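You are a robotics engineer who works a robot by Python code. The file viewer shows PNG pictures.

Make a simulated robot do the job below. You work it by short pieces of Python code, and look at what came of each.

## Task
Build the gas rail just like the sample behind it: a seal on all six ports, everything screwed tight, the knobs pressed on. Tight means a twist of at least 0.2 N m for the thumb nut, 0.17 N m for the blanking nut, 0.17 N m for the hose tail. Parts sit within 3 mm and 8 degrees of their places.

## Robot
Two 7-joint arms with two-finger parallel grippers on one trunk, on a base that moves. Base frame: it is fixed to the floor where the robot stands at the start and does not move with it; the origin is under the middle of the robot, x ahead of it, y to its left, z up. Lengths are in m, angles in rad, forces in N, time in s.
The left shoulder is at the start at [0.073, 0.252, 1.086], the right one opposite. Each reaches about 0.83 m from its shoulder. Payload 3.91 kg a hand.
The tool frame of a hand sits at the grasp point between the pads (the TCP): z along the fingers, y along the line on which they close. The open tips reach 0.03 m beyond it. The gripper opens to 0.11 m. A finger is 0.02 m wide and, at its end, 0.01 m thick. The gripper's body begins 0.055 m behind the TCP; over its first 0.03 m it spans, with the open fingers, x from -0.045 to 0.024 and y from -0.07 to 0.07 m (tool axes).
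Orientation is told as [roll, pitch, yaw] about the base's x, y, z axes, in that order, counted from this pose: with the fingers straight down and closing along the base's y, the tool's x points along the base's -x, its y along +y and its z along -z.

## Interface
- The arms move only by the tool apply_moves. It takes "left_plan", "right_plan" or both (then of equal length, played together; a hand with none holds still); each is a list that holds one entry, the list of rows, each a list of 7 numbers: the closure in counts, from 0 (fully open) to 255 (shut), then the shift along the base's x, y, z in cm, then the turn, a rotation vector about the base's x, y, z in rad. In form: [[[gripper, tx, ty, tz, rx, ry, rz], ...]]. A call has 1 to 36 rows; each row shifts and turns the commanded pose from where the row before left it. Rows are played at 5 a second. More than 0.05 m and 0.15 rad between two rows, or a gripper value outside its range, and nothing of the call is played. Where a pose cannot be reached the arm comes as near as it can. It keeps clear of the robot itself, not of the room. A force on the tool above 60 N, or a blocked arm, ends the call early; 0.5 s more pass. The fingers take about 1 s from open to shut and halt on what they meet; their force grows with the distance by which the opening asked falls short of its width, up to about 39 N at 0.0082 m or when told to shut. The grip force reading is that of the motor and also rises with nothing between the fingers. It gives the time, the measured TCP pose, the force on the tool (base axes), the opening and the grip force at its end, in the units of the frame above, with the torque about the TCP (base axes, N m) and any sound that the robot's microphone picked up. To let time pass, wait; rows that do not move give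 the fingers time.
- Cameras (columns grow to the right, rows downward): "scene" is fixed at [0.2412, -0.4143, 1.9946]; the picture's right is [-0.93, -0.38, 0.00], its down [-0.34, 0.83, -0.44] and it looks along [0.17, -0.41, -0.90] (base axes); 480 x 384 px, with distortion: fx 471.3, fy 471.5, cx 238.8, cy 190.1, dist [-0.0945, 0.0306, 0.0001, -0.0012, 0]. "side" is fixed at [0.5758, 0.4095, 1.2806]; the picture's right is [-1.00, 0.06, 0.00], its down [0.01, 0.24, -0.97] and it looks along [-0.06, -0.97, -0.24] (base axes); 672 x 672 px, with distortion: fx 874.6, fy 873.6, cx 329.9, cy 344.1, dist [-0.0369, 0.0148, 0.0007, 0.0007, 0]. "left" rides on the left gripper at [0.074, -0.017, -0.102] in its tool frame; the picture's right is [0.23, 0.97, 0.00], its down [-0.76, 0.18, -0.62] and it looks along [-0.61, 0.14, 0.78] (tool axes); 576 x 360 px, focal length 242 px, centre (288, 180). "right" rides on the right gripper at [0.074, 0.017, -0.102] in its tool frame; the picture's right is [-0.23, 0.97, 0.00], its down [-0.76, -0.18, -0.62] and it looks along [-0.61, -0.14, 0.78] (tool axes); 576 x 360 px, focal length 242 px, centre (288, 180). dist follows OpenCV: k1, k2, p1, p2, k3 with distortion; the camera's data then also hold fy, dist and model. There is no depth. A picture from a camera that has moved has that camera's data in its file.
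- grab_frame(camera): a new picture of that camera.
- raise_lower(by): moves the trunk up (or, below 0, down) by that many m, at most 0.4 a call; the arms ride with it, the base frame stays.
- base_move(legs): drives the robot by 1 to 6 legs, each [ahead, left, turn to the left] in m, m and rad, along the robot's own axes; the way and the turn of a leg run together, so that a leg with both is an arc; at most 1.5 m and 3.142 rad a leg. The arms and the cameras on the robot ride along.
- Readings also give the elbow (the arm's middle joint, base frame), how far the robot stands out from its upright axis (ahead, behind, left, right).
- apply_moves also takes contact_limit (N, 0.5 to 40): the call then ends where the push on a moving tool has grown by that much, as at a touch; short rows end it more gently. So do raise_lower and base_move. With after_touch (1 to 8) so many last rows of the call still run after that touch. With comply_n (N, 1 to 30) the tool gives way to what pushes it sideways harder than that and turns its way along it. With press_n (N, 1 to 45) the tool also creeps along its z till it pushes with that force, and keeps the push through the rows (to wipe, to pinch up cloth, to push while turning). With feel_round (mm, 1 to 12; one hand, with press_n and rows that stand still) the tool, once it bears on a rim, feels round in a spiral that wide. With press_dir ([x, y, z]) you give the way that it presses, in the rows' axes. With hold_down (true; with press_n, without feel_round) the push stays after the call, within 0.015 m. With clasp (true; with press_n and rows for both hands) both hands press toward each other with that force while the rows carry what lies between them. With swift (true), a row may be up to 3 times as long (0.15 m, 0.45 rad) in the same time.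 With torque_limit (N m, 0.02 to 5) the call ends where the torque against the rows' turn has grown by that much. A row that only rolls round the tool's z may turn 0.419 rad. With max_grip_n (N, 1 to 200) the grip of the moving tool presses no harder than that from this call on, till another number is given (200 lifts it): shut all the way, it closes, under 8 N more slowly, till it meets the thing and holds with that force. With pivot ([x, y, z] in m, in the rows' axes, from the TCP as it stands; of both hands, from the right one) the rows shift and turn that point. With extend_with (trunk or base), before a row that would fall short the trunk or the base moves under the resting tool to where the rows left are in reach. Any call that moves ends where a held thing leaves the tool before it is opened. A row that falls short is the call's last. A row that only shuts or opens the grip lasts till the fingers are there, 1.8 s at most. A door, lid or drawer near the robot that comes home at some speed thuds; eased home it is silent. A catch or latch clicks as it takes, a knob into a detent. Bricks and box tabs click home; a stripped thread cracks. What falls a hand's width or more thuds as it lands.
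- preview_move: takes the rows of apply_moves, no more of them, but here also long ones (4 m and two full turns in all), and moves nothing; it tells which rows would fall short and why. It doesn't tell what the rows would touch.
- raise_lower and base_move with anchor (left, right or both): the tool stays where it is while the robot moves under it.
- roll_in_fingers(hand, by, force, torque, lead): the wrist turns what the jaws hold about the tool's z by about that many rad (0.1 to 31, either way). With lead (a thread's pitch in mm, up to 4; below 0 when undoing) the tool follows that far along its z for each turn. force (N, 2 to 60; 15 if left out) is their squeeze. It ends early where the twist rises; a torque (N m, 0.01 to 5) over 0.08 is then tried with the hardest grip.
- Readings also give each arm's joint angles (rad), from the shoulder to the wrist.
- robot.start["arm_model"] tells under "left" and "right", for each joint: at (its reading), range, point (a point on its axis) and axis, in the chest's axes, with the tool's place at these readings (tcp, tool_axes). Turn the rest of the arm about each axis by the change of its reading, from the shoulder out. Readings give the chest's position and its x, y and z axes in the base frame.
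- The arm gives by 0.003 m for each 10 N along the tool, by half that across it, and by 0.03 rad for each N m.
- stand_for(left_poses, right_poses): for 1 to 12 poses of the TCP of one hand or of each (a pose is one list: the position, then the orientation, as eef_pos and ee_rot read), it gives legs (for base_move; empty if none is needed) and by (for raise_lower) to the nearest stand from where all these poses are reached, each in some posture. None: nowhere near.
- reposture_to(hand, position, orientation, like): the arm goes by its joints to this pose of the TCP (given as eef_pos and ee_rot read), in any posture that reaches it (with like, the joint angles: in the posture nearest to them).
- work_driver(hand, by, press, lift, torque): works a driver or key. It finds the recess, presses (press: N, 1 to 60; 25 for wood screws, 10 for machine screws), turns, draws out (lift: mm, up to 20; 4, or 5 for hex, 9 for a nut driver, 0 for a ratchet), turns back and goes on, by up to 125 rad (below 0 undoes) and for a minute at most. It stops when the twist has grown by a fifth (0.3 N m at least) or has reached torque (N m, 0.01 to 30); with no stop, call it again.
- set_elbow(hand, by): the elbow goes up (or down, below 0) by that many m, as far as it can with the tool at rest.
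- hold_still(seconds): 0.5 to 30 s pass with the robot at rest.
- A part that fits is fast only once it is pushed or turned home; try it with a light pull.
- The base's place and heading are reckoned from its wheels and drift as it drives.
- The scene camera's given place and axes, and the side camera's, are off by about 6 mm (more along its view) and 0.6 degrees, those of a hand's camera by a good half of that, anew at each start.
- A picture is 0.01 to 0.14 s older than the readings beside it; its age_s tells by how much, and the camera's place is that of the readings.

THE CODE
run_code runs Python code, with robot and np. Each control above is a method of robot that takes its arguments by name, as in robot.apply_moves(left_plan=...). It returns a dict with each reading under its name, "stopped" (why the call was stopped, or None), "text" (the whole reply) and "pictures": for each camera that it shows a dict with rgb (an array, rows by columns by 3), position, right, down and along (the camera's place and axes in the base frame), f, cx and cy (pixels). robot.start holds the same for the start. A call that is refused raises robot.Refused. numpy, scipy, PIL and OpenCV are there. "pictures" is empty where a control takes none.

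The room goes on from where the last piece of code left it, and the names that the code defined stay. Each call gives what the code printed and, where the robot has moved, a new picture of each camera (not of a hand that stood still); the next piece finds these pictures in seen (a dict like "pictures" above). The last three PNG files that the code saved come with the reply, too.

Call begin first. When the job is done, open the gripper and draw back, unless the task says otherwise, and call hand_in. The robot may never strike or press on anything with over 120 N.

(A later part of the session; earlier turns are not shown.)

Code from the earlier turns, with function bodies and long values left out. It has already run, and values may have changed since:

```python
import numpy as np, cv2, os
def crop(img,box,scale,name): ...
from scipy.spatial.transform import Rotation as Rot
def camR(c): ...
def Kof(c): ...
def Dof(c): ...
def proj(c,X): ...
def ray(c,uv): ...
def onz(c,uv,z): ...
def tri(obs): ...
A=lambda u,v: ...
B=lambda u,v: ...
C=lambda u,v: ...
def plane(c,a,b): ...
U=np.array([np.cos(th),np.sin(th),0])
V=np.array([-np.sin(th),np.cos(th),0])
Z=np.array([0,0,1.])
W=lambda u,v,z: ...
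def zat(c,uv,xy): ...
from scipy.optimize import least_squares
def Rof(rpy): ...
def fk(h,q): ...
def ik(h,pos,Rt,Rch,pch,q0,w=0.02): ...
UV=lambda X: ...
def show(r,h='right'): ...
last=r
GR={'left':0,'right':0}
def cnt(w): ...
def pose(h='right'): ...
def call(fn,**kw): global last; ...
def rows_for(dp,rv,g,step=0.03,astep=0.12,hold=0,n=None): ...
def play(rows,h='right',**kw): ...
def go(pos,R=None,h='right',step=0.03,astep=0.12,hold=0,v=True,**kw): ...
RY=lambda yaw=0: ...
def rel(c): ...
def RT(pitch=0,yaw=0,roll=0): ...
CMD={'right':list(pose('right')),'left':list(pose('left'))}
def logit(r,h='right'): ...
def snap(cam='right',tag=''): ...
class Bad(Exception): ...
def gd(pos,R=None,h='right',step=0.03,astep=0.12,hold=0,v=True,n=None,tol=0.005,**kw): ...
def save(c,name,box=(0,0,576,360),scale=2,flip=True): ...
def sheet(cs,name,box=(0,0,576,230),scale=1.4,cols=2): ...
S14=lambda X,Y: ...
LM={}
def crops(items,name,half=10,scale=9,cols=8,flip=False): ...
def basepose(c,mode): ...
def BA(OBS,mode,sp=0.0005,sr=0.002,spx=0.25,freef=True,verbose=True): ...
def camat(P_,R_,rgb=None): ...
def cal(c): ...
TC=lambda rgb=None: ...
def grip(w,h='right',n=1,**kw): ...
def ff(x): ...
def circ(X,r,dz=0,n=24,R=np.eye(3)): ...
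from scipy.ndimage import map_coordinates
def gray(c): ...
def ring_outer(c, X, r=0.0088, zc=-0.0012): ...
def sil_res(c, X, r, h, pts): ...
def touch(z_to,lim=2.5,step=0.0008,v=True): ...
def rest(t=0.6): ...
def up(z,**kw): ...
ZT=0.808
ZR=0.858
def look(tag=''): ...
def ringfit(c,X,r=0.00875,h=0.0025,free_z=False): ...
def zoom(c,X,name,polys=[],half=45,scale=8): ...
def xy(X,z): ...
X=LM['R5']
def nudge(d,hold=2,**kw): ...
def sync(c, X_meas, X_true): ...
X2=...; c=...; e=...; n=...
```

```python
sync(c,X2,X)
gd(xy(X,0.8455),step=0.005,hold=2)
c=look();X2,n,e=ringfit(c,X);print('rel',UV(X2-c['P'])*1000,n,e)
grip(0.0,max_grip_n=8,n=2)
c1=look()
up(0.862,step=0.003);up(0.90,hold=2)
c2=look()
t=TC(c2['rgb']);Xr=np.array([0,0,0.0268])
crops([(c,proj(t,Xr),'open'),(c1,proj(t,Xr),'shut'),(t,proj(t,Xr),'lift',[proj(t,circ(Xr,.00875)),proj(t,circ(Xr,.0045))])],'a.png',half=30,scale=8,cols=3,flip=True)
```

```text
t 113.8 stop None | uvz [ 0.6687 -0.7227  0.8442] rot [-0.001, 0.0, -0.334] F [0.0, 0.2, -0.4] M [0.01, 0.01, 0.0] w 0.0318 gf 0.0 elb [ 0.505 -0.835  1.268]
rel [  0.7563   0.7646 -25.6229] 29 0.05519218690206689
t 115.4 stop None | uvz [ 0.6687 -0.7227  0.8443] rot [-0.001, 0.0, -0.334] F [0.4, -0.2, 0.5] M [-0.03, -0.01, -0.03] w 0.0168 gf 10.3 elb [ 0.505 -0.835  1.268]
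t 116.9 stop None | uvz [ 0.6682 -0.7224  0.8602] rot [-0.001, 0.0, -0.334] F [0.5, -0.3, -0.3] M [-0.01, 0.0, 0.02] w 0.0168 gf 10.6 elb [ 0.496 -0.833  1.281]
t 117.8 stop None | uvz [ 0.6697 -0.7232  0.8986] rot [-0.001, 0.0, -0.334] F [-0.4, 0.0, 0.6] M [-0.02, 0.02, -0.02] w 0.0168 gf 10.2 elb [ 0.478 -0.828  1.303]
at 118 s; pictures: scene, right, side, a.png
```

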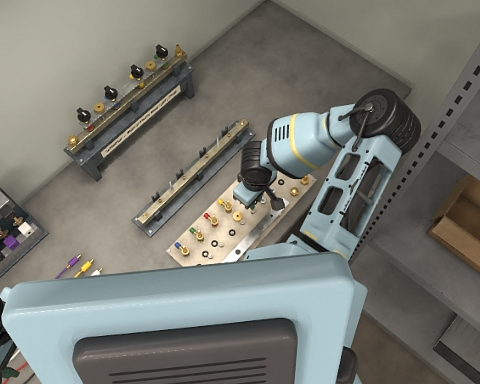

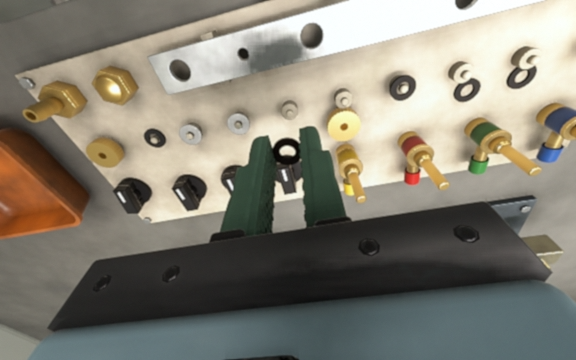

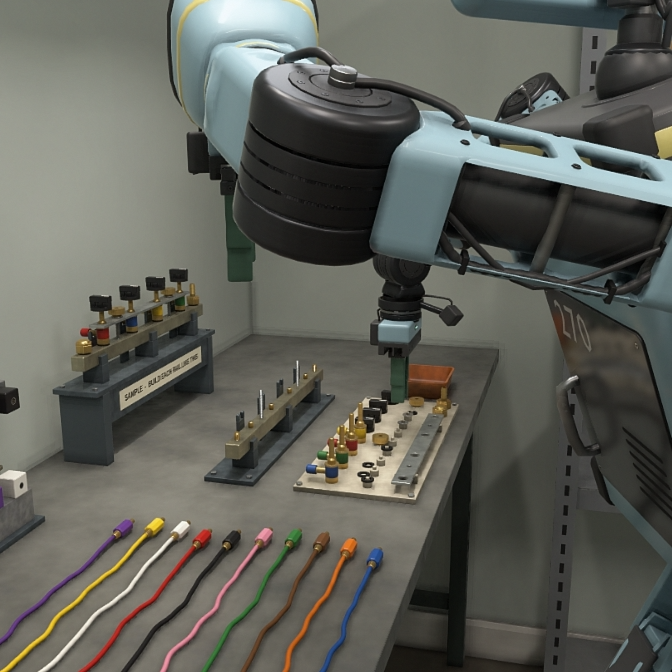

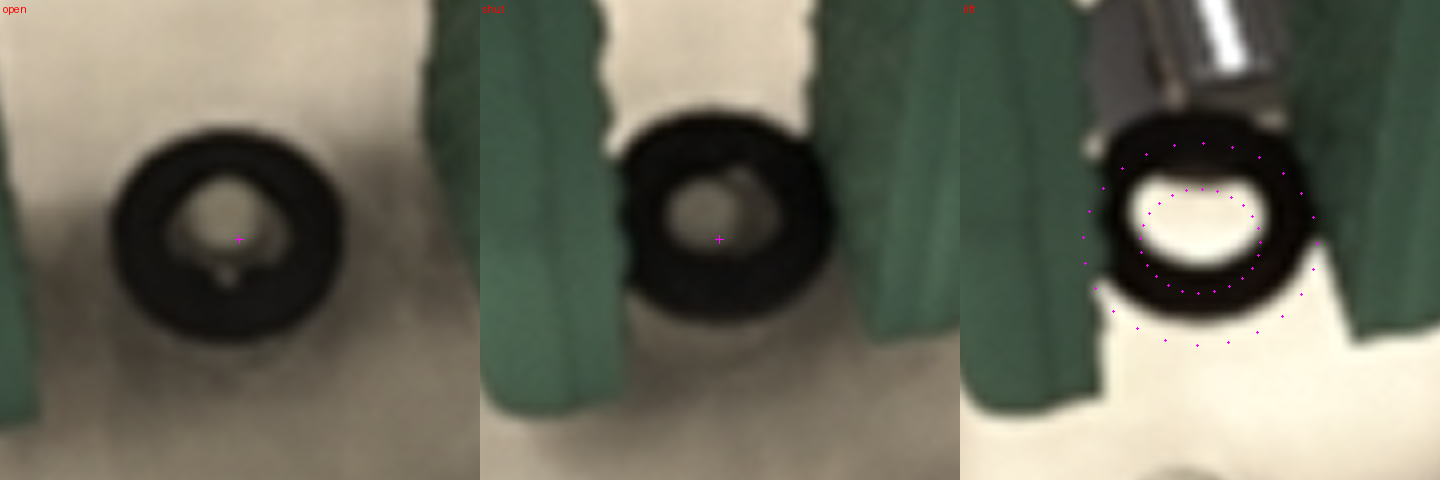

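```python
def blob(c,p,rad,sign=1,lvl=0.5):
    # centroid of the bright (+1) or dark (-1) blob at p
    g=gray(c)*sign;S=6;n=int(rad*S)
    for it in range(3):
        yy,xx=np.mgrid[-n:n+1,-n:n+1]/S
        a=map_coordinates(g,[p[1]+yy,p[0]+xx],order=3,mode='nearest');rr=np.hypot(xx,yy)
        inner=np.where(rr<rad*0.5,a,-1e9);hi=np.percentile(a[rr<rad*0.5],92);lo=np.percentile(a[(rr<rad)&(rr>rad*0.6)],35)
        m=((a>lo+(hi-lo)*lvl)&(rr<rad)).astype(np.uint8)
        nl,lab=cv2.connectedComponents(m);k=lab.ravel()[inner.argmax()];m=lab==k
        p=np.array([p[0]+xx[m].mean(),p[1]+yy[m].mean()])
    return p,2*np.sqrt(m.sum()/np.pi)/S,hi-lo
def inhand(c,p,z):
    return onz(TC(),p,z)
p,d,con=blob(c2,proj(TC(),[-0.002,0,0.027]),11.5);off=inhand(c2,p,0.0270);print(p,d,con,off*1000)
def over(Xt,off,z,R=None,**kw):
    R=CMD['right'][1] if R is None else R
    o=R@np.array(off);return gd(np.array([Xt[0]-o[0],Xt[1]-o[1],z]),R,**kw)
def port(c,k):
    p,d,con=blob(c,proj(c,LM[k]),5.0,-1,0.55);return onz(c,p,LM[k][2]),d,con
up(0.95,v=False)
over(LM['P2'],off,0.95);over(LM['P2'],off,0.925,hold=2)
c=look()
for k in('P1','P2','P3'):
    X2,d,con=port(c,k);print(k,UV(X2-LM[k])*1000,d,con)
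X2=port(c,'P2')[0];Xs=c['P']+c['R']@off
print('port-seal',UV(X2-Xs)*1000)
zoom(c,X2+Z*0.012,'a.png',[circ(X2,.002,n=12),circ(xy(X2,ZR),.004),circ(Xs,.005)])
```

```text
[287.105  150.3963] 13.03889746057065 233.81880279739912 [-1.8312 -0.2602 27.    ]
t 120.5 stop None | uvz [ 0.8574 -0.6583  0.9482] rot [0.0, 0.001, -0.336] F [0.4, -0.2, -0.3] M [-0.01, 0.0, 0.02] w 0.0168 gf 9.8 elb [ 0.587 -0.808  1.149]
t 121.3 stop None | uvz [ 0.8573 -0.6568  0.9228] rot [-0.001, 0.0, -0.334] F [0.6, -0.4, -0.2] M [0.0, 0.03, 0.01] w 0.0168 gf 10.8 elb [ 0.587 -0.806  1.145]
P1 [1.537  0.6106 0.    ] 6.203235322241704 95.85889612210654
P2 [1.052  0.4089 0.    ] 5.685607912107598 61.90391640472022
P3 [1.0591 0.103  0.    ] 4.746500435982923 93.79084858839667
port-seal [  1.0135   0.488  -29.0027]
at 121 s; pictures: scene, right, side, a.png
```

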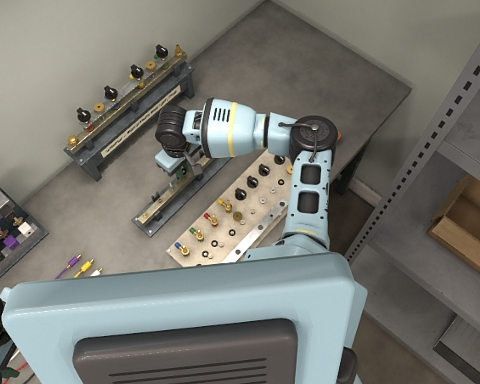

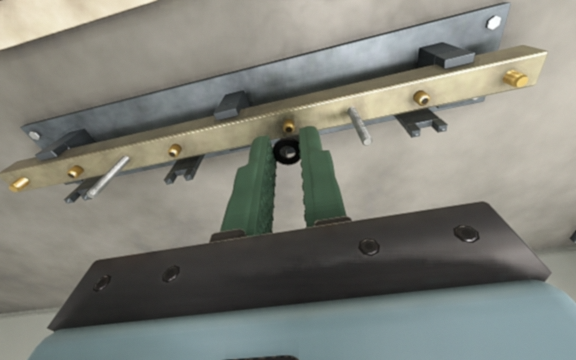

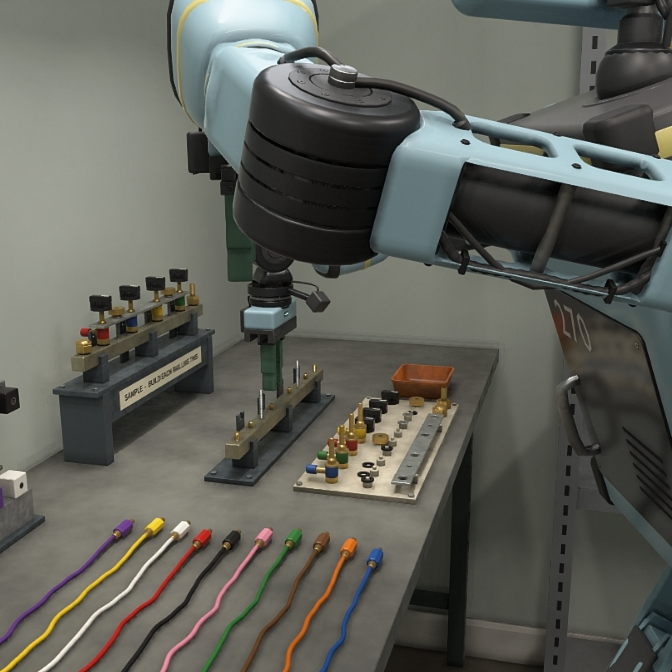

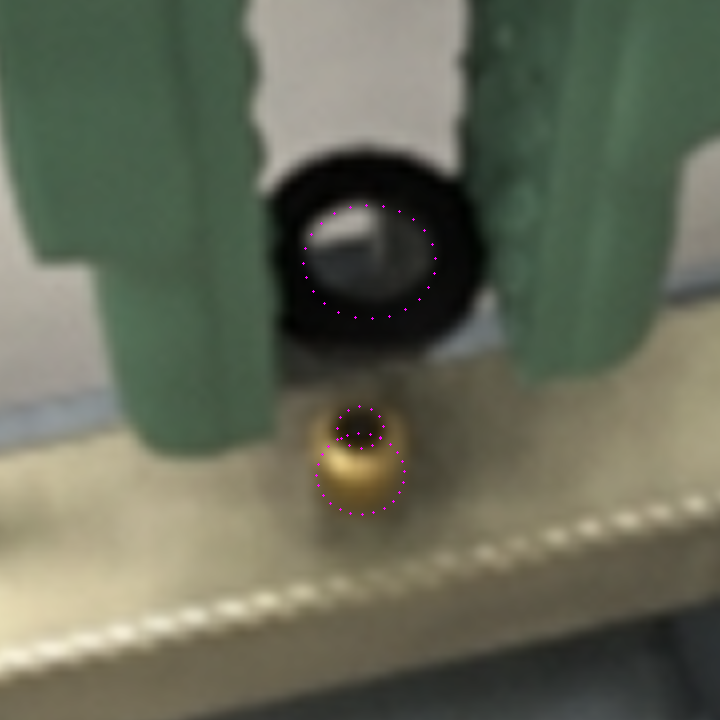

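```python
def ringhand(c,X0,r=0.0085,h=0.0025,sector=55):
    t=TC(c['rgb']);X=np.array(X0,float);g=gray(c)
    for it in range(3):
        pts=[];p0=proj(t,X+[0,0,h/2])
        for a in np.radians(np.r_[np.arange(-sector,sector+1,5),180+np.arange(-sector+10,sector-9,5)]):
            q=proj(t,X+[r*np.cos(a),r*np.sin(a),h/2]);d=q-p0;L=np.linalg.norm(d);d/=L;tt=np.arange(L-3,L+4.01,0.1)
            prof=map_coordinates(g,[p0[1]+tt*d[1],p0[0]+tt*d[0]],order=1)
            lo,hi=prof[:8].mean(),prof[-8:].mean()
            if hi-lo<70: continue
            pts.append(p0+tt[np.argmax(prof>(lo+hi)/2)]*d)
        pts=np.array(pts)
        o=least_squares(lambda y:sil_res(t,X+np.r_[y[:2]*1e-3-0.01,0],r+y[2]*1e-3-0.01,-h,pts),np.full(3,10.),diff_step=0.005,loss='cauchy',f_scale=0.3)
        X=X+np.r_[o.x[:2]*1e-3-0.01,0];rr=r+o.x[2]*1e-3-0.01
    return X,rr,len(pts),np.median(abs(o.fun))
up(0.955,hold=2);c=look()
p,d,con=blob(c,proj(TC(),[-0.002,0,0.027]),11.5);print('hole',inhand(c,p,0.0270)*1000,d)
Xh,rr,n,e=ringhand(c,[-0.002,0,0.0258]);print('outer',Xh*1000,rr*2000,n,e)
t=TC(c['rgb']);zoom(t,Xh,'a.png',[circ(Xh,.0085),circ(Xh,.005),circ(Xh,.005,.0025)],half=30,scale=12)
```

```text
t 122.1 stop None | uvz [ 0.8575 -0.6577  0.9535] rot [-0.001, 0.0, -0.334] F [0.0, 0.4, -0.2] M [-0.02, -0.02, 0.0] w 0.0168 gf 10.3 elb [ 0.588 -0.805  1.15 ]
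hole [-2.4473 -0.3678 27.    ] 13.930647051616724
outer [-2.5236 -0.497  25.8   ] 17.511783065319744 40 0.12767062331921117
at 122 s; pictures: scene, right, side, a.png
```

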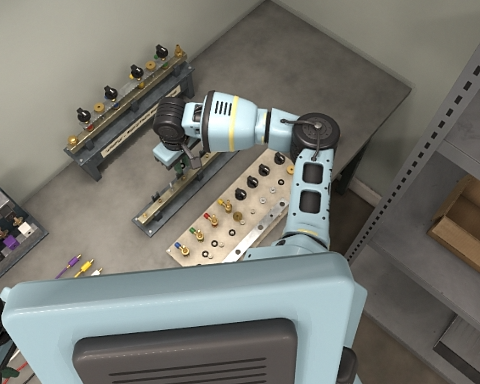

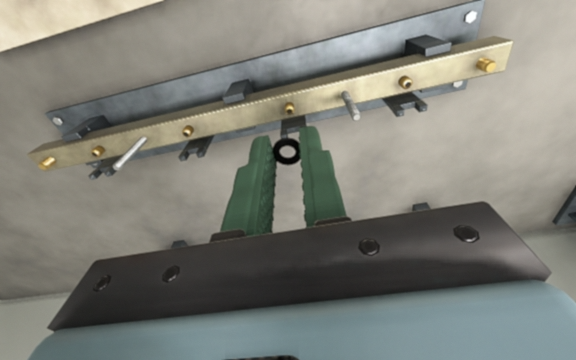

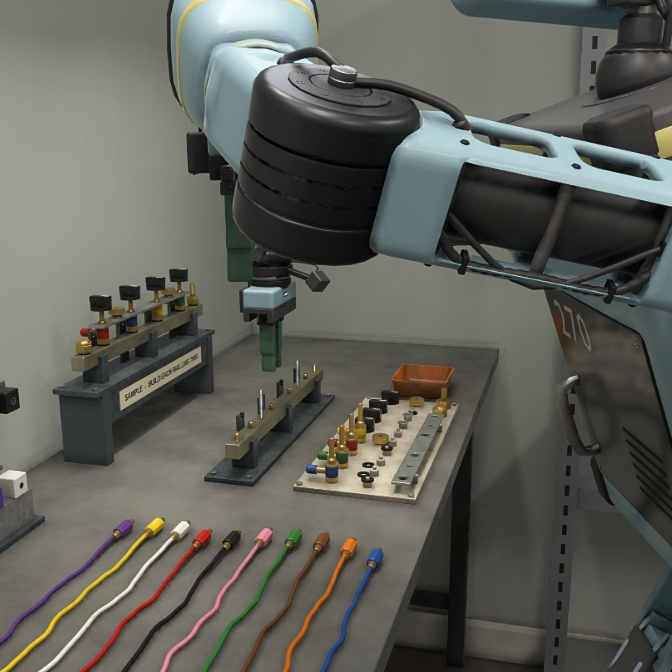

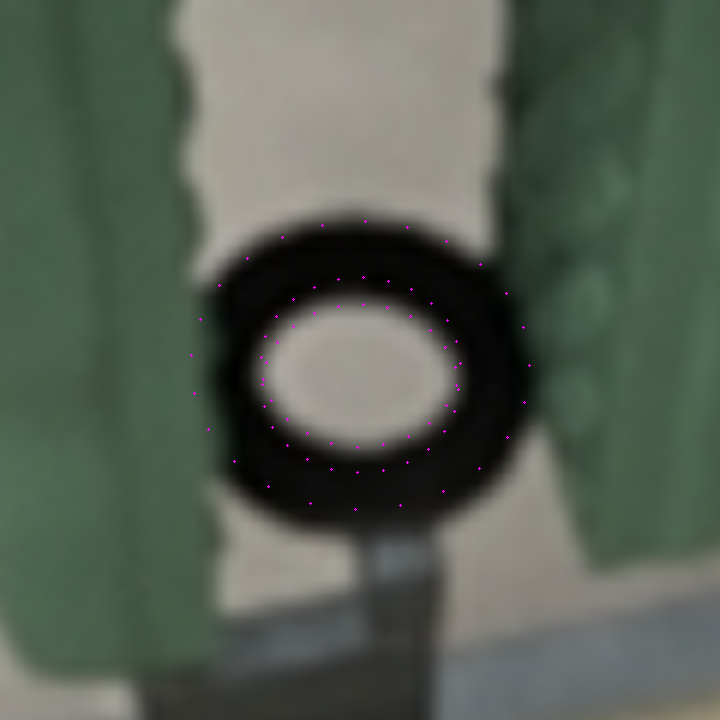

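```python
off=Xh.copy()
def ports_err(c,ks):
    E=[]
    for k in ks:
        X2,d,con=port(c,k);E.append(X2-LM[k])
    return np.mean(E,0),E
over(LM['P2'],off,0.925,hold=2)
c=look();X2=port(c,'P2')[0];dl=X2-(c['P']+c['R']@off);print('port-seal',UV(dl)*1000)
sync(c,X2,LM['P2'])
over(LM['P2'],off,0.900,step=0.006,hold=2)
c1=look();print('others',UV(np.array(ports_err(c1,['P1','P3'])[1]))*1000,UV(LM['P2']-(c1['P']+c1['R']@off))*1000)
r=touch(0.8885,lim=2.5,step=0.001);rest()
c2=look()
crops([(x,proj(TC(),off),'') for x in (c,c1,c2)],'a.png',half=30,scale=8,cols=3,flip=True)
```

```text
t 123.0 stop None | uvz [ 0.857  -0.6574  0.9231] rot [-0.001, 0.0, -0.334] F [0.2, 0.4, -0.4] M [-0.02, -0.02, 0.0] w 0.0168 gf 10.6 elb [ 0.588 -0.804  1.142]
port-seal [  0.486    1.0085 -30.27  ]
t 124.5 stop None | uvz [ 0.8559 -0.6565  0.898 ] rot [-0.001, 0.0, -0.334] F [-0.9, 0.3, -0.4] M [0.02, -0.02, 0.0] w 0.0168 gf 10.2 elb [ 0.592 -0.803  1.134]
others [[ 0.5829  0.2717  0.    ]
 [ 0.2229 -0.6357  0.    ]] [-0.021   0.1254 -5.7618]
t 127.1 stop stopped in row 10 (right hand): the force on the tool changed by as much as was asked; the commanded pose now lies on the row's line, as far along as the tool got | uvz [ 0.8556 -0.6559  0.8928] rot [-0.001, 0.0, -0.334] F [-0.3, -0.5, -0.7] M [0.0, -0.01, -0.02] w 0.0168 gf 9.9 elb [ 0.589 -0.801  1.13 ]
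rest [ 0.8556 -0.6559  0.8928] [-0.001, 0.0, -0.334] Fmean [ 0.55 -0.44  0.04] M [-0.02, 0.0, -0.01] w 0.0168 gf 10.9
at 128 s; pictures: scene, right, side, a.png
```

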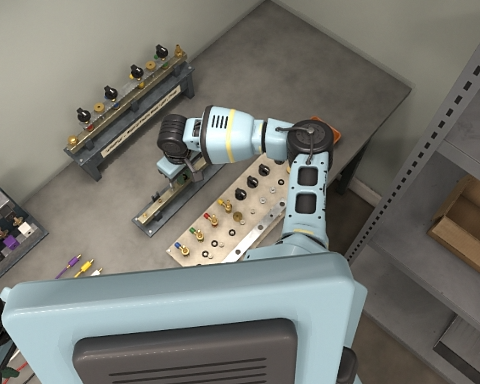

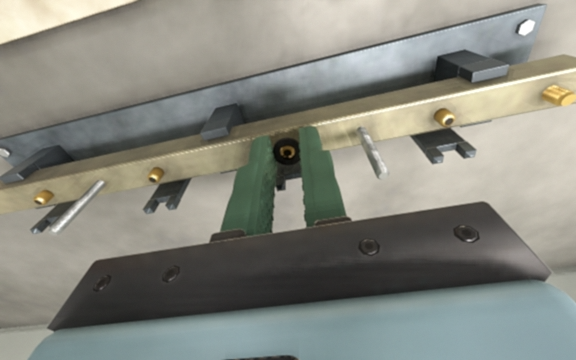

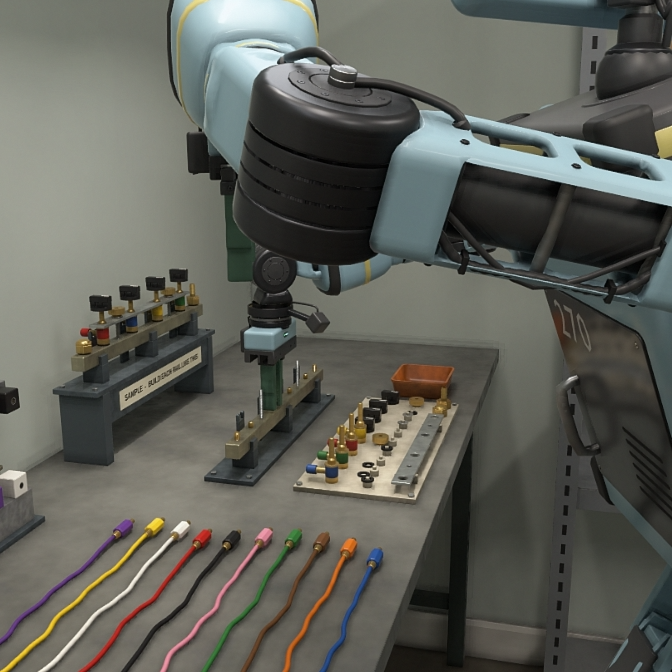

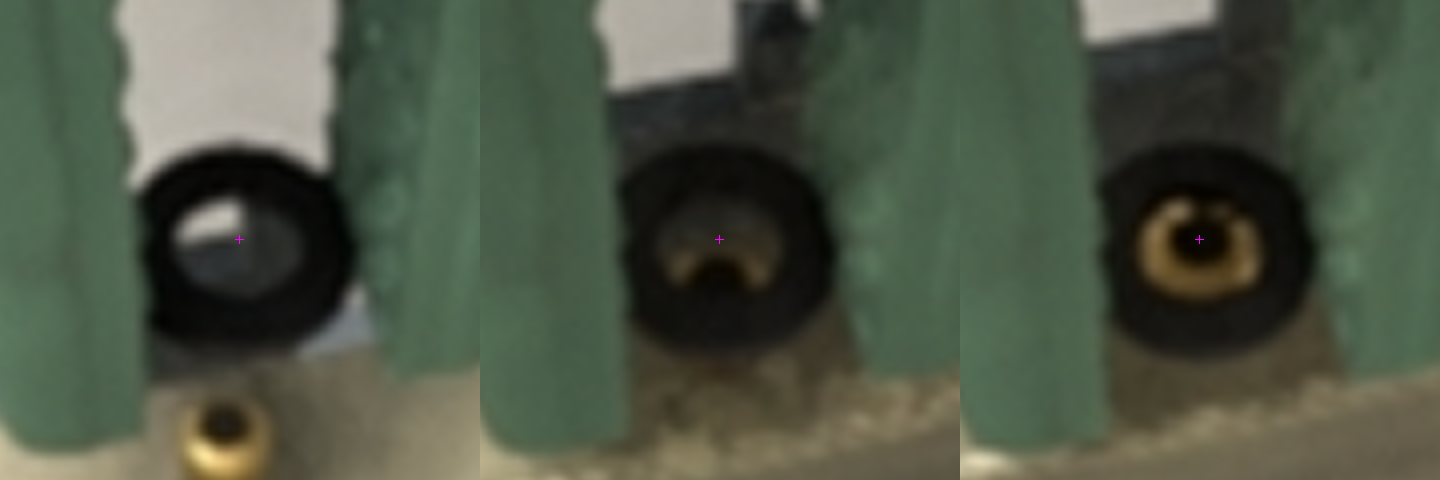

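```python
for k in range(4):
    r=nudge(-Z*0.001,hold=3);print(UV(np.array(r['right_mean force'])))
    if r['right_mean force'][2]>4:break
c2=look();zoom(c2,c2['P']+c2['R']@off,'a.png',half=30,scale=10)
```

```text
t 128.5 stop None | uvz [ 0.8558 -0.6559  0.8925] rot [-0.001, 0.0, -0.334] F [0.6, -0.5, 2.6] M [-0.05, -0.01, 0.03] w 0.0168 gf 10.9 elb [ 0.586 -0.801  1.13 ]
[ 0.1023 -0.0809  1.92  ]
t 129.4 stop None | uvz [ 0.8558 -0.6559  0.8924] rot [-0.001, -0.002, -0.334] F [1.3, -0.7, 1.9] M [-0.03, -0.04, 0.01] w 0.0168 gf 10.6 elb [ 0.586 -0.801  1.13 ]
[ 1.2739 -0.1917  2.1   ]
t 130.4 stop None | uvz [ 0.8575 -0.6576  0.8892] rot [-0.001, 0.0, -0.334] F [1.2, -1.0, -0.3] M [-0.04, -0.03, -0.03] w 0.0168 gf 10.4 elb [ 0.586 -0.801  1.13 ]
[ 0.8688 -0.6399  2.87  ]
t 131.3 stop None | uvz [ 0.8574 -0.6574  0.8887] rot [-0.003, -0.002, -0.336] F [2.1, -2.1, 0.9] M [-0.04, -0.05, 0.01] w 0.0168 gf 10.2 elb [ 0.587 -0.802  1.133]
[ 2.0665 -1.2817  1.74  ]
at 131 s; pictures: scene, right, side, a.png
```

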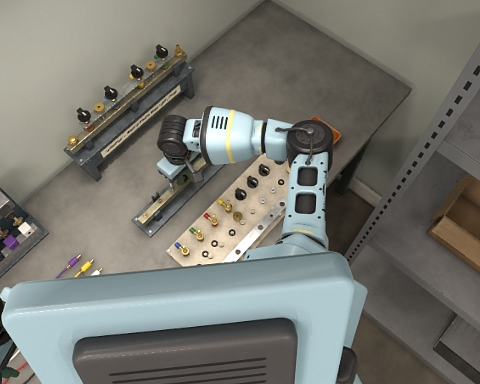

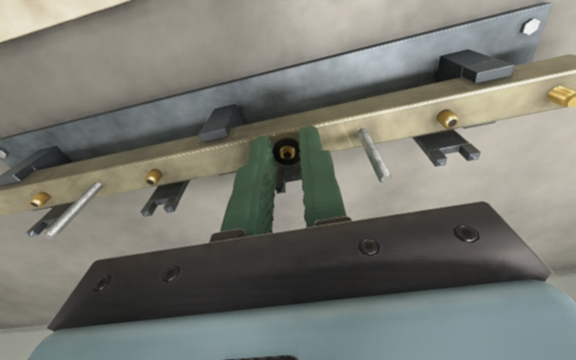

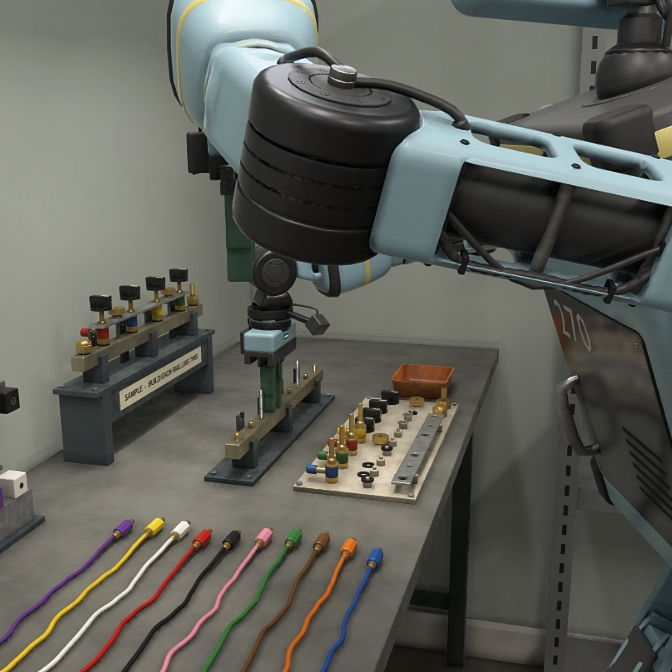

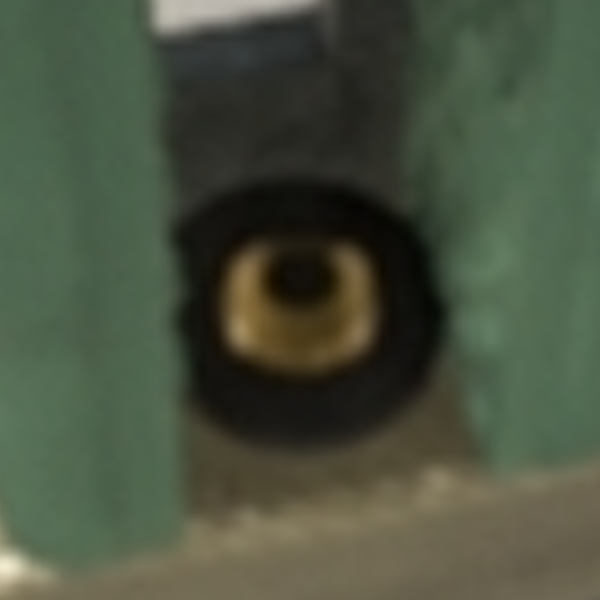

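```python
grip(0.028,n=2);up(0.93,step=0.01,hold=2)
c=look();zoom(c,LM['P2'],'a.png',[circ(xy(LM['P2'],ZR+0.0025),.00875)],half=30,scale=10)
sd=snap('side');q=proj(sd,LM['P2']);crops([(sd,q,'')],'b.png',half=50,scale=8,cols=1)
```

```text
t 132.1 stop None | uvz [ 0.8572 -0.6559  0.8892] rot [-0.005, -0.004, -0.335] F [0.5, -2.5, 3.3] M [0.02, -0.02, -0.01] w 0.0277 gf 0.1 elb [ 0.587 -0.801  1.128]
t 133.6 stop None | uvz [ 0.8563 -0.6567  0.928 ] rot [-0.005, -0.002, -0.335] F [-0.1, 0.1, -0.4] M [0.05, 0.01, -0.01] w 0.0278 gf 0.1 elb [ 0.587 -0.806  1.142]
at 134 s; pictures: scene, right, side, a.png, b.png
```

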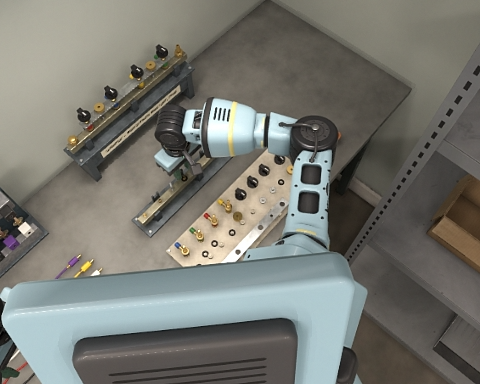

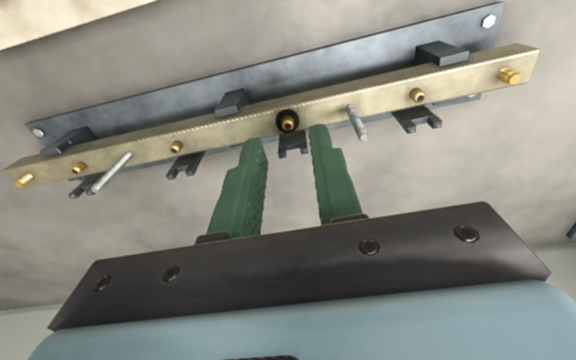

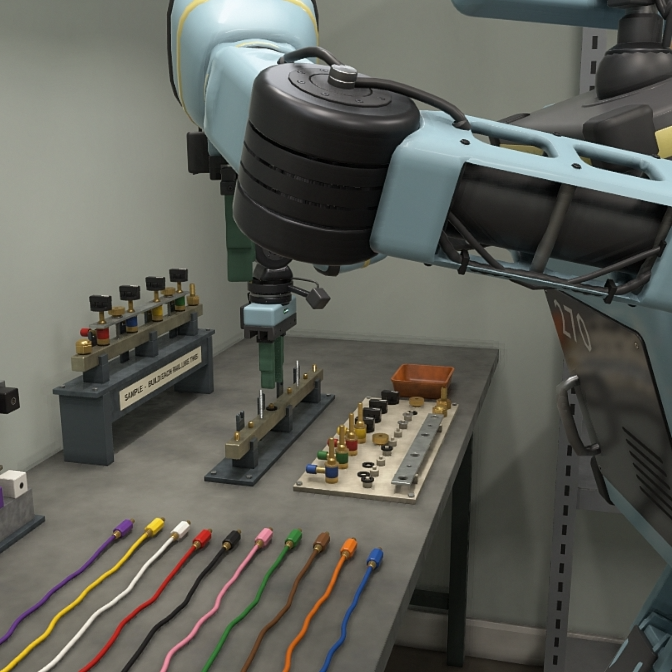

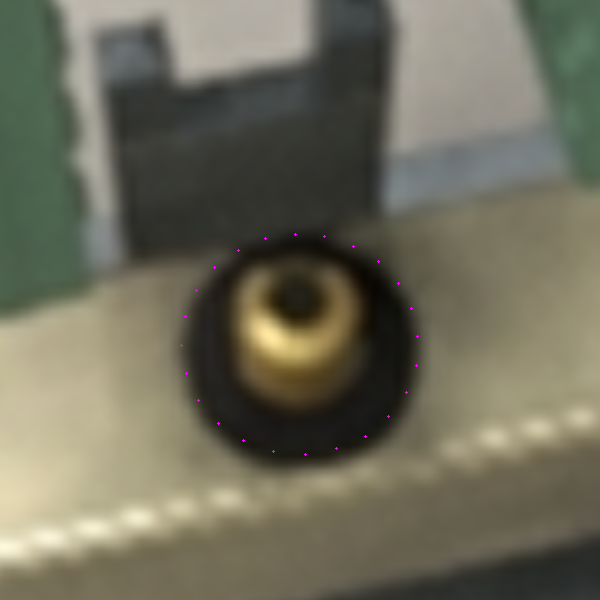

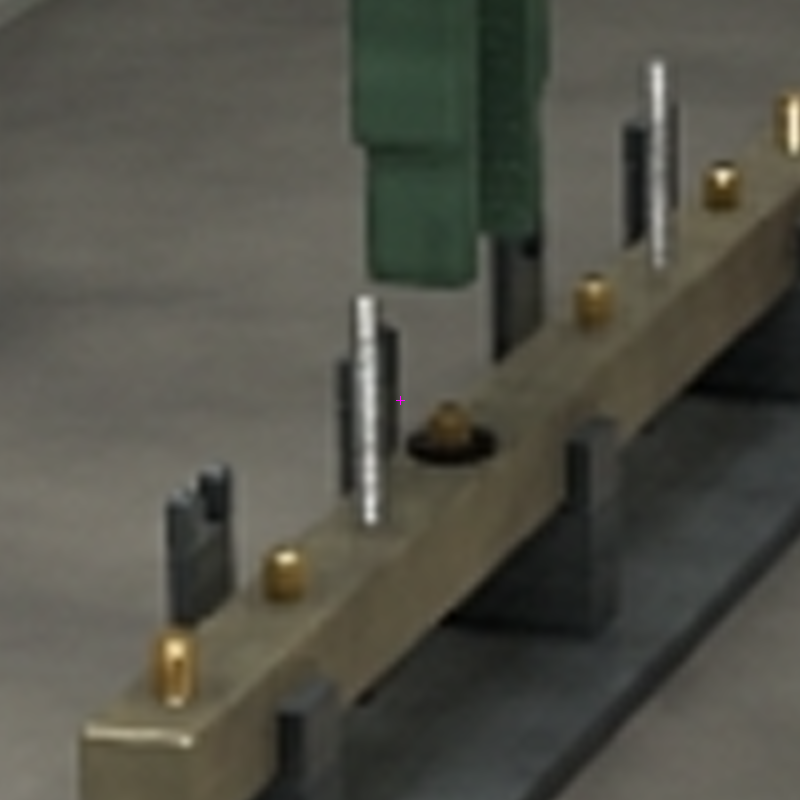

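```python
_gd=gd
def gd(pos,R=None,h='right',filt=True,**kw):
    kw.setdefault('v',False)
    r=_gd(pos,R,h=h,**kw)
    F=np.array(r.get(h+'_mean force',r[h+'_force']))
    if filt and not r['stopped'] and np.linalg.norm(F)<1.6:
        pm,Rm=pose(h)
        CMD[h][0]=CMD[h][0]+0.3*(pm-CMD[h][0])
        CMD[h][1]=Rot.from_rotvec(0.4*Rot.from_matrix(Rm@CMD[h][1].T).as_rotvec()).as_matrix()@CMD[h][1]
    return r
AIM={'R':RT(0)}
def mv(pos,yaw=None,**kw):
    if yaw is not None: AIM['R']=RT(0,yaw)
    return gd(pos,AIM['R'],**kw)
def up(z,**kw):
    p=CMD['right'][0].copy();p[2]=z;return mv(p,**kw)
def nudge(d,hold=2,**kw): return gd(CMD['right'][0]+np.array(d),hold=hold,filt=False,**kw)
def over(Xt,off,z,**kw):
    o=AIM['R']@np.array(off);return mv(np.array([Xt[0]-o[0],Xt[1]-o[1],z]),**kw)
def zt(): return last['right_eef_pos'][2]
def Fm(): return UV(np.array(last.get('right_mean force',last['right_force'])))
def pick_seal(k,yaw=0,flat=False,xoff=0.0,wopen=0.028):
    X=LM[k];GR['right']=cnt(wopen);o=[xoff,0,0]
    up(max(0.95,CMD['right'][0][2]));AIM['R']=RT(0,yaw);over(X,o,0.95 );over(X,o,X[2]+0.044,hold=2)
    c=look();X2,n,e=ringfit(c,X);print(k,'seen',UV(X2-X)*1000,n,round(e,2));sync(c,X2,X)
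    if flat:
        over(X,o,ZT+0.036,step=0.005,hold=2)
        r=touch(ZT+0.026,lim=2.5);print('touch z',zt())
    else: over(X,o,0.8455,step=0.005,hold=2)
    c0=look()
    grip(0.0,max_grip_n=8,n=2);zg=zt()
    c1=look()
    nudge(Z*0.016,step=0.003,hold=0);up(0.955,hold=2);show(last)
    return c0,c1,zg-X[2]
def insert(z_end,fmax=4.0,dz=0.0015,lat=True):
    while True:
        d=min(dz,CMD['right'][0][2]-z_end)
        if d<0.0004: return True
        F=Fm();l=np.zeros(3)
        if lat and np.hypot(F[0],F[1])>1.0: l=(U*F[0]+V*F[1])*0.0002;l*=min(1,0.0006/np.linalg.norm(l))
        r=nudge(-Z*d+l,hold=3);F=Fm();print('  z',zt(),'cmd',CMD['right'][0][2].round(4),'F',F.round(1))
        if F[2]>fmax: return False
def hover_seal(k,zin,meas=port):
    AIM['R']=RT(0);over(LM[k],[0,0,0],0.965,hold=2);c0=look()
    p,d,con=blob(c0,proj(TC(),[-0.001,0,zin+0.0012]),11.5);Xb=inhand(c0,p,zin+0.0012)
    off,rr,n,e=ringhand(c0,[Xb[0],Xb[1],zin]);print('in hand',Xb*1000,round(d,1),off*1000,round(rr*2000,1),n)
    over(LM[k],off,0.928,hold=2)
    c=look();X2=meas(c,k)[0];print('port-seal',UV(X2-(c['P']+c['R']@off))*1000,'map',UV(X2-LM[k])*1000);sync(c,X2,LM[k])
    return off,c0,c,X2
a0,a1,zin=pick_seal('R4');print(zin)
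off,c0,c,X2=hover_seal('P3',zin)
t=TC()
crops([(a0,proj(t,off),''),(a1,proj(t,off),''),(c0,proj(t,off),'',[proj(t,circ(off,.00875))]),(c,proj(t,off)+[0,-10],'',[proj(c,circ(X2,.002,n=10))])],'a.png',half=30,scale=6,cols=4,flip=True)
```

```text
R4 seen [-0.2907 -0.6071  0.    ] 48 0.06
t 140.5 stop None | uvz [ 0.67   -0.6389  0.8456] rot [0.001, 0.002, -0.334] F [0.6, -0.9, -0.7] M [-0.03, 0.0, 0.01] w 0.017 gf 9.5 elb [ 0.532 -0.832  1.228]
t 143.5 stop None | uvz [ 0.67   -0.6388  0.9559] rot [0.001, 0.002, -0.334] F [0.0, -0.1, -1.7] M [-0.02, 0.0, -0.01] w 0.017 gf 10.1 elb [ 0.491 -0.829  1.307]
0.026851257347440427
in hand [-0.3663 -0.1442 28.0513] 14.1 [-0.4538 -0.2192 26.8513] 17.4 41
port-seal [  1.8455  -0.4374 -33.2737] map [ 0.8682 -0.4757  0.    ]
at 147 s; pictures: scene, right, side, a.png
```

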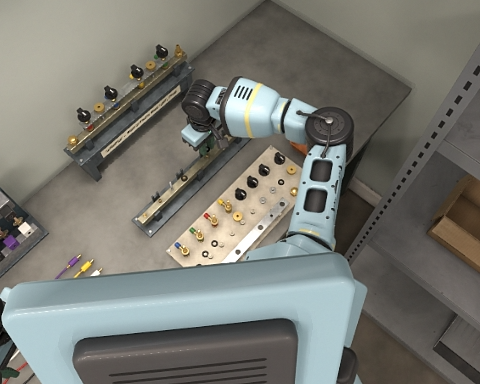

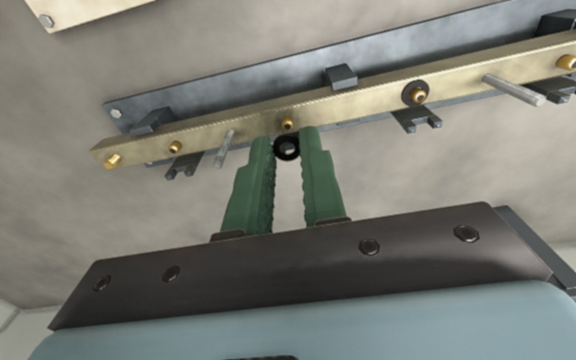

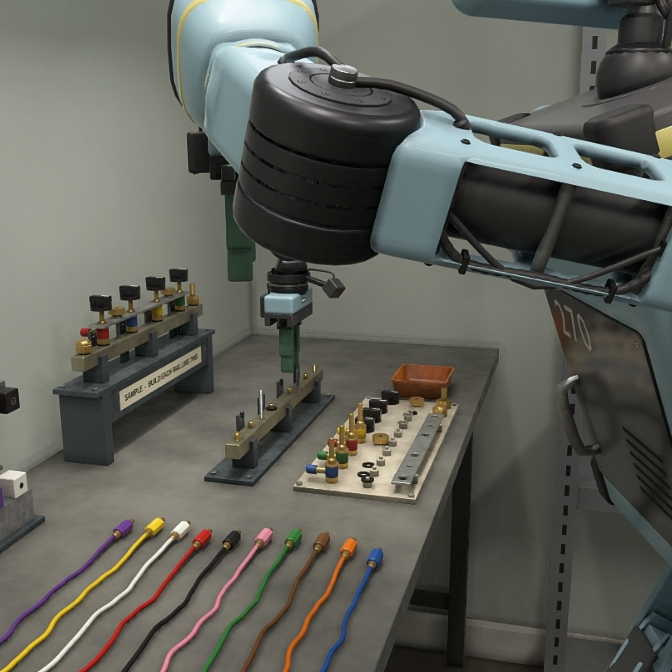

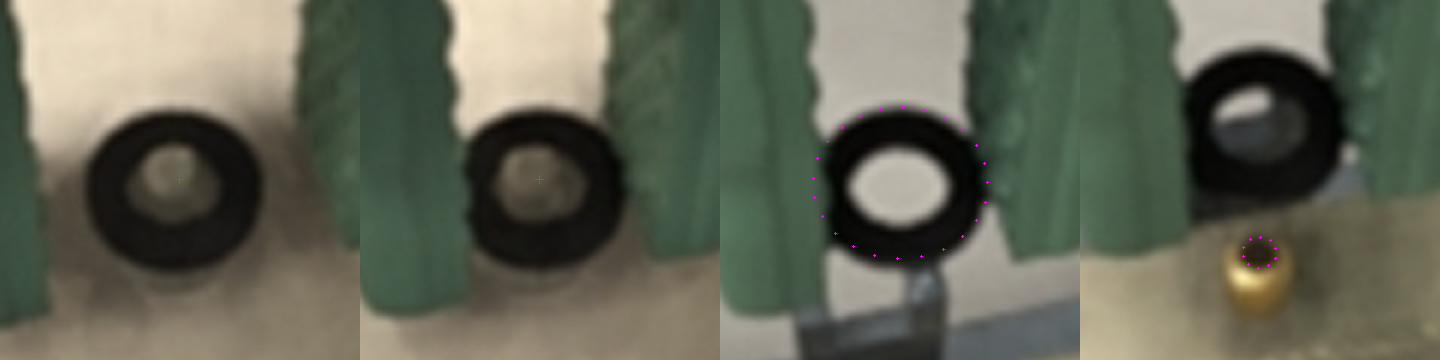

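```python
def finish_seal(k,off,z0=0.900,zend=0.8895):
    over(LM[k],off,z0,step=0.006,hold=2,filt=False);c1=look()
    ok=insert(zend);c2=look()
    if not ok and zt()>0.8905:
        print('BLOCKED');crops([(x,proj(TC(),off),'') for x in (c1,c2)],'a.png',half=30,scale=8,cols=2,flip=True);return False
    print('seated at',UV(pose()[0]+pose()[1]@off),UV(c2['P']+c2['R']@off-LM[k])*1000)
    grip(0.027,n=2);up(0.935,step=0.01,hold=2);c3=look()
    crops([(x,proj(TC(),off),'') for x in (c1,c2)]+[(c3,proj(c3,LM[k]),'',[proj(c3,circ(xy(LM[k],ZR+0.0025),.00875))])],'a.png',half=30,scale=8,cols=3,flip=True)
    return True
finish_seal('P3',off)
```

```text
z 0.8982 cmd 0.8985 F [0.2 0.2 0. ]
  z 0.897 cmd 0.897 F [-0.   0.2 -0.4]
  z 0.895 cmd 0.8955 F [-0.3  0.2  0. ]
  z 0.8939 cmd 0.894 F [0.  0.3 0.2]
  z 0.8936 cmd 0.8925 F [-0.   0.   1.8]
  z 0.8908 cmd 0.891 F [0.1 0.  0.1]
  z 0.889 cmd 0.8895 F [-0.8  0.  -0. ]
seated at [ 0.8599 -0.7481  0.8621] [ 0.74   -0.8665 -4.8824]
t 155.4 stop None | uvz [ 0.8597 -0.748   0.8893] rot [-0.002, -0.001, -0.337] F [-0.1, 0.3, 0.9] M [-0.01, 0.02, 0.0] w 0.0267 gf 0.1 elb [ 0.569 -0.814  1.159]
at 157 s; pictures: scene, right, side, a.png
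```

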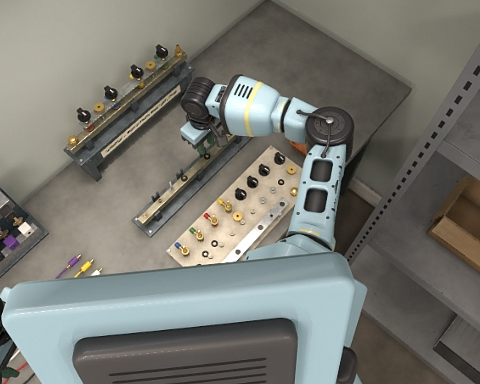

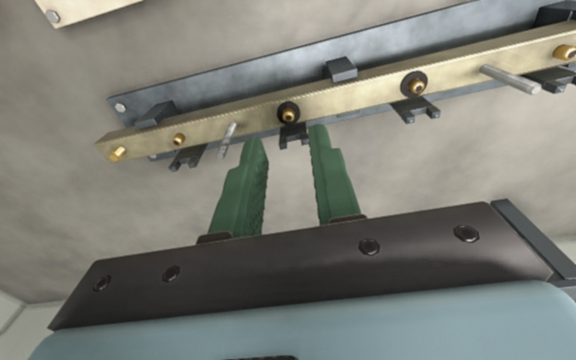

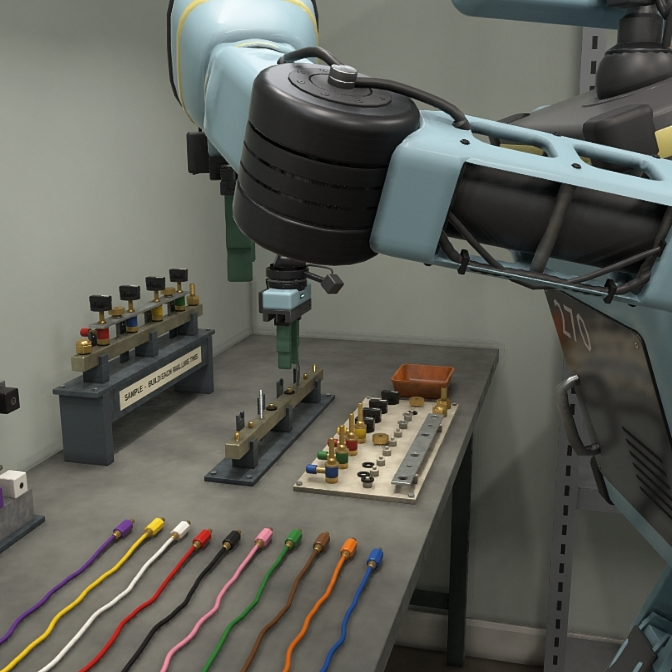

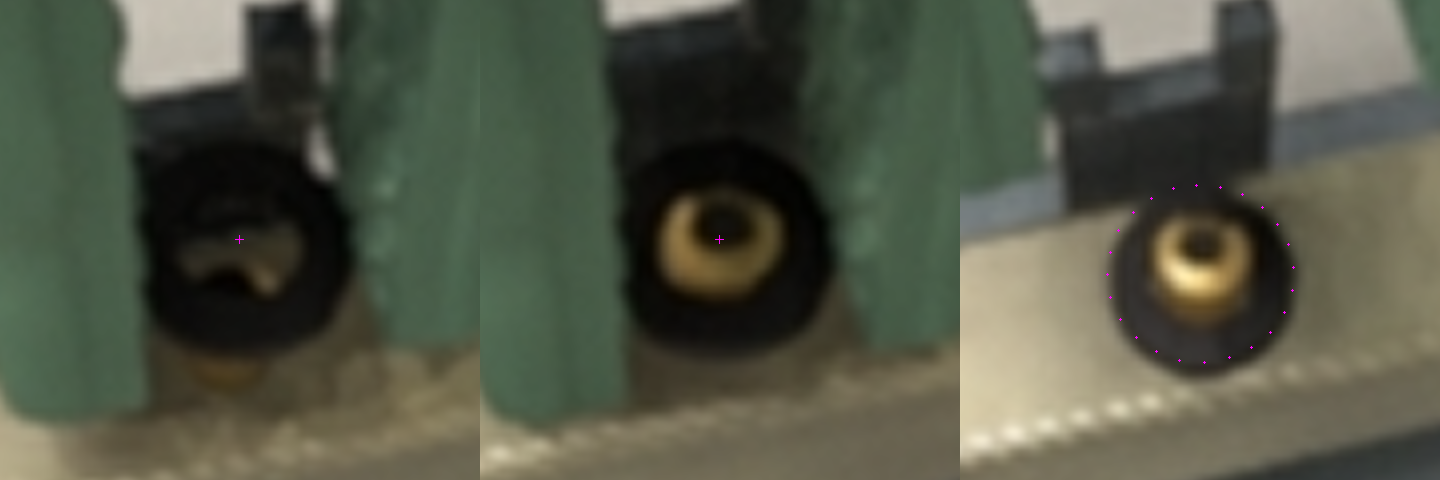

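```python
def prev(pts,yaws=None):
    p,R=CMD['right'];rows=[]
    for j,q in enumerate(pts):
        Rn_=R if yaws is None else RT(0,yaws[j])
        rows.append([GR['right'],*((q-p)*100),*Rot.from_matrix(Rn_@R.T).as_rotvec()]);p=q;R=Rn_
    print(robot.preview_move(right_plan=[[[float(x) for x in r_] for r_ in rows]])['text'])
X=LM['R1']
prev([W(0.86,-0.747,0.95),W(0.74,-0.56,0.93),xy(X,0.92),xy(X,0.845),xy(X,0.92),W(0.859,-0.512,0.96)])
prev([W(0.86,-0.747,0.95),xy(X,0.955),xy(X,0.845)])
prev([W(0.86,-0.747,0.95),W(0.66,-0.651,0.93),W(0.622,-0.651,0.92),W(0.622,-0.651,0.845),W(0.622,-0.651,0.93)])
```

```text
every row is in reach
every row is in reach
right hand would fall short: row 5 (row 5: joint 4 at its end (1 is at the shoulder); short by 0.007 m and 0.0 rad; the last pose is in reach with the trunk moved by 0.05 m; with extend_with the robot looks for a place from which the rows are in reach)
at 157 s; pictures: scene, side
```

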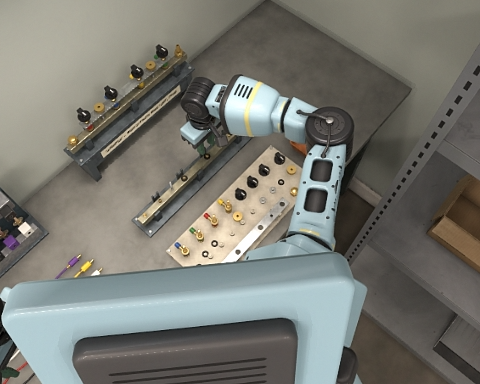

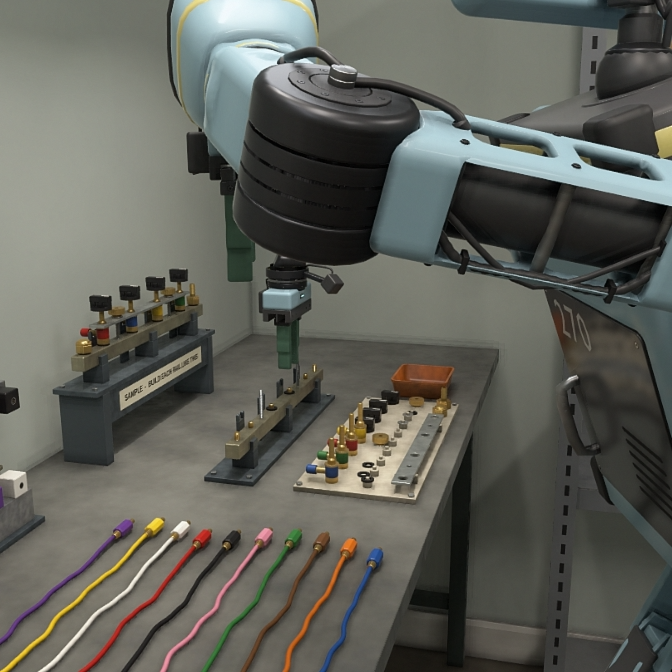

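```python
def port_end(c,k):
    kk={'P0':'P1','P5':'P4'}[k];X2,d,con=port(c,kk);return X2+(LM[k]-LM[kk]),d,con
LM['P0']=xy(LM['P1']+V*0.055,0.869);LM['P5']=xy(LM['P4']-V*0.055,0.869)
a0,a1,zin=pick_seal('R1');print(zin)
off,c0,c,X2=hover_seal('P0',zin,port_end)
t=TC()
crops([(a1,proj(t,off),''),(c0,proj(t,off),'',[proj(t,circ(off,.00875))]),(c,proj(t,off)+[0,-12],'',[proj(c,circ(X2,.004,n=16)),proj(c,circ(xy(X2,ZR),.004,n=16))])],'a.png',half=26,scale=10,cols=3,flip=True)
```

```text
R1 seen [-0.1968  0.6056  0.    ] 48 0.08
t 164.7 stop None | uvz [ 0.6699 -0.5124  0.846 ] rot [-0.002, -0.001, -0.337] F [0.3, 0.6, -0.2] M [-0.03, 0.0, 0.02] w 0.0167 gf 11.1 elb [ 0.571 -0.797  1.097]
t 167.7 stop None | uvz [ 0.671  -0.5112  0.9553] rot [0.005, 0.002, -0.337] F [-0.5, 0.3, 0.1] M [-0.02, 0.01, -0.01] w 0.0167 gf 11.0 elb [ 0.583 -0.805  1.142]
0.02694982216813102
in hand [-0.6593 -0.0023 28.1498] 13.8 [-0.7039 -0.0988 26.9498] 17.1 41
port-seal [  0.184    0.6535 -31.68  ] map [ 0.0559 -0.1429  0.    ]
at 171 s; pictures: scene, right, side, a.png
```

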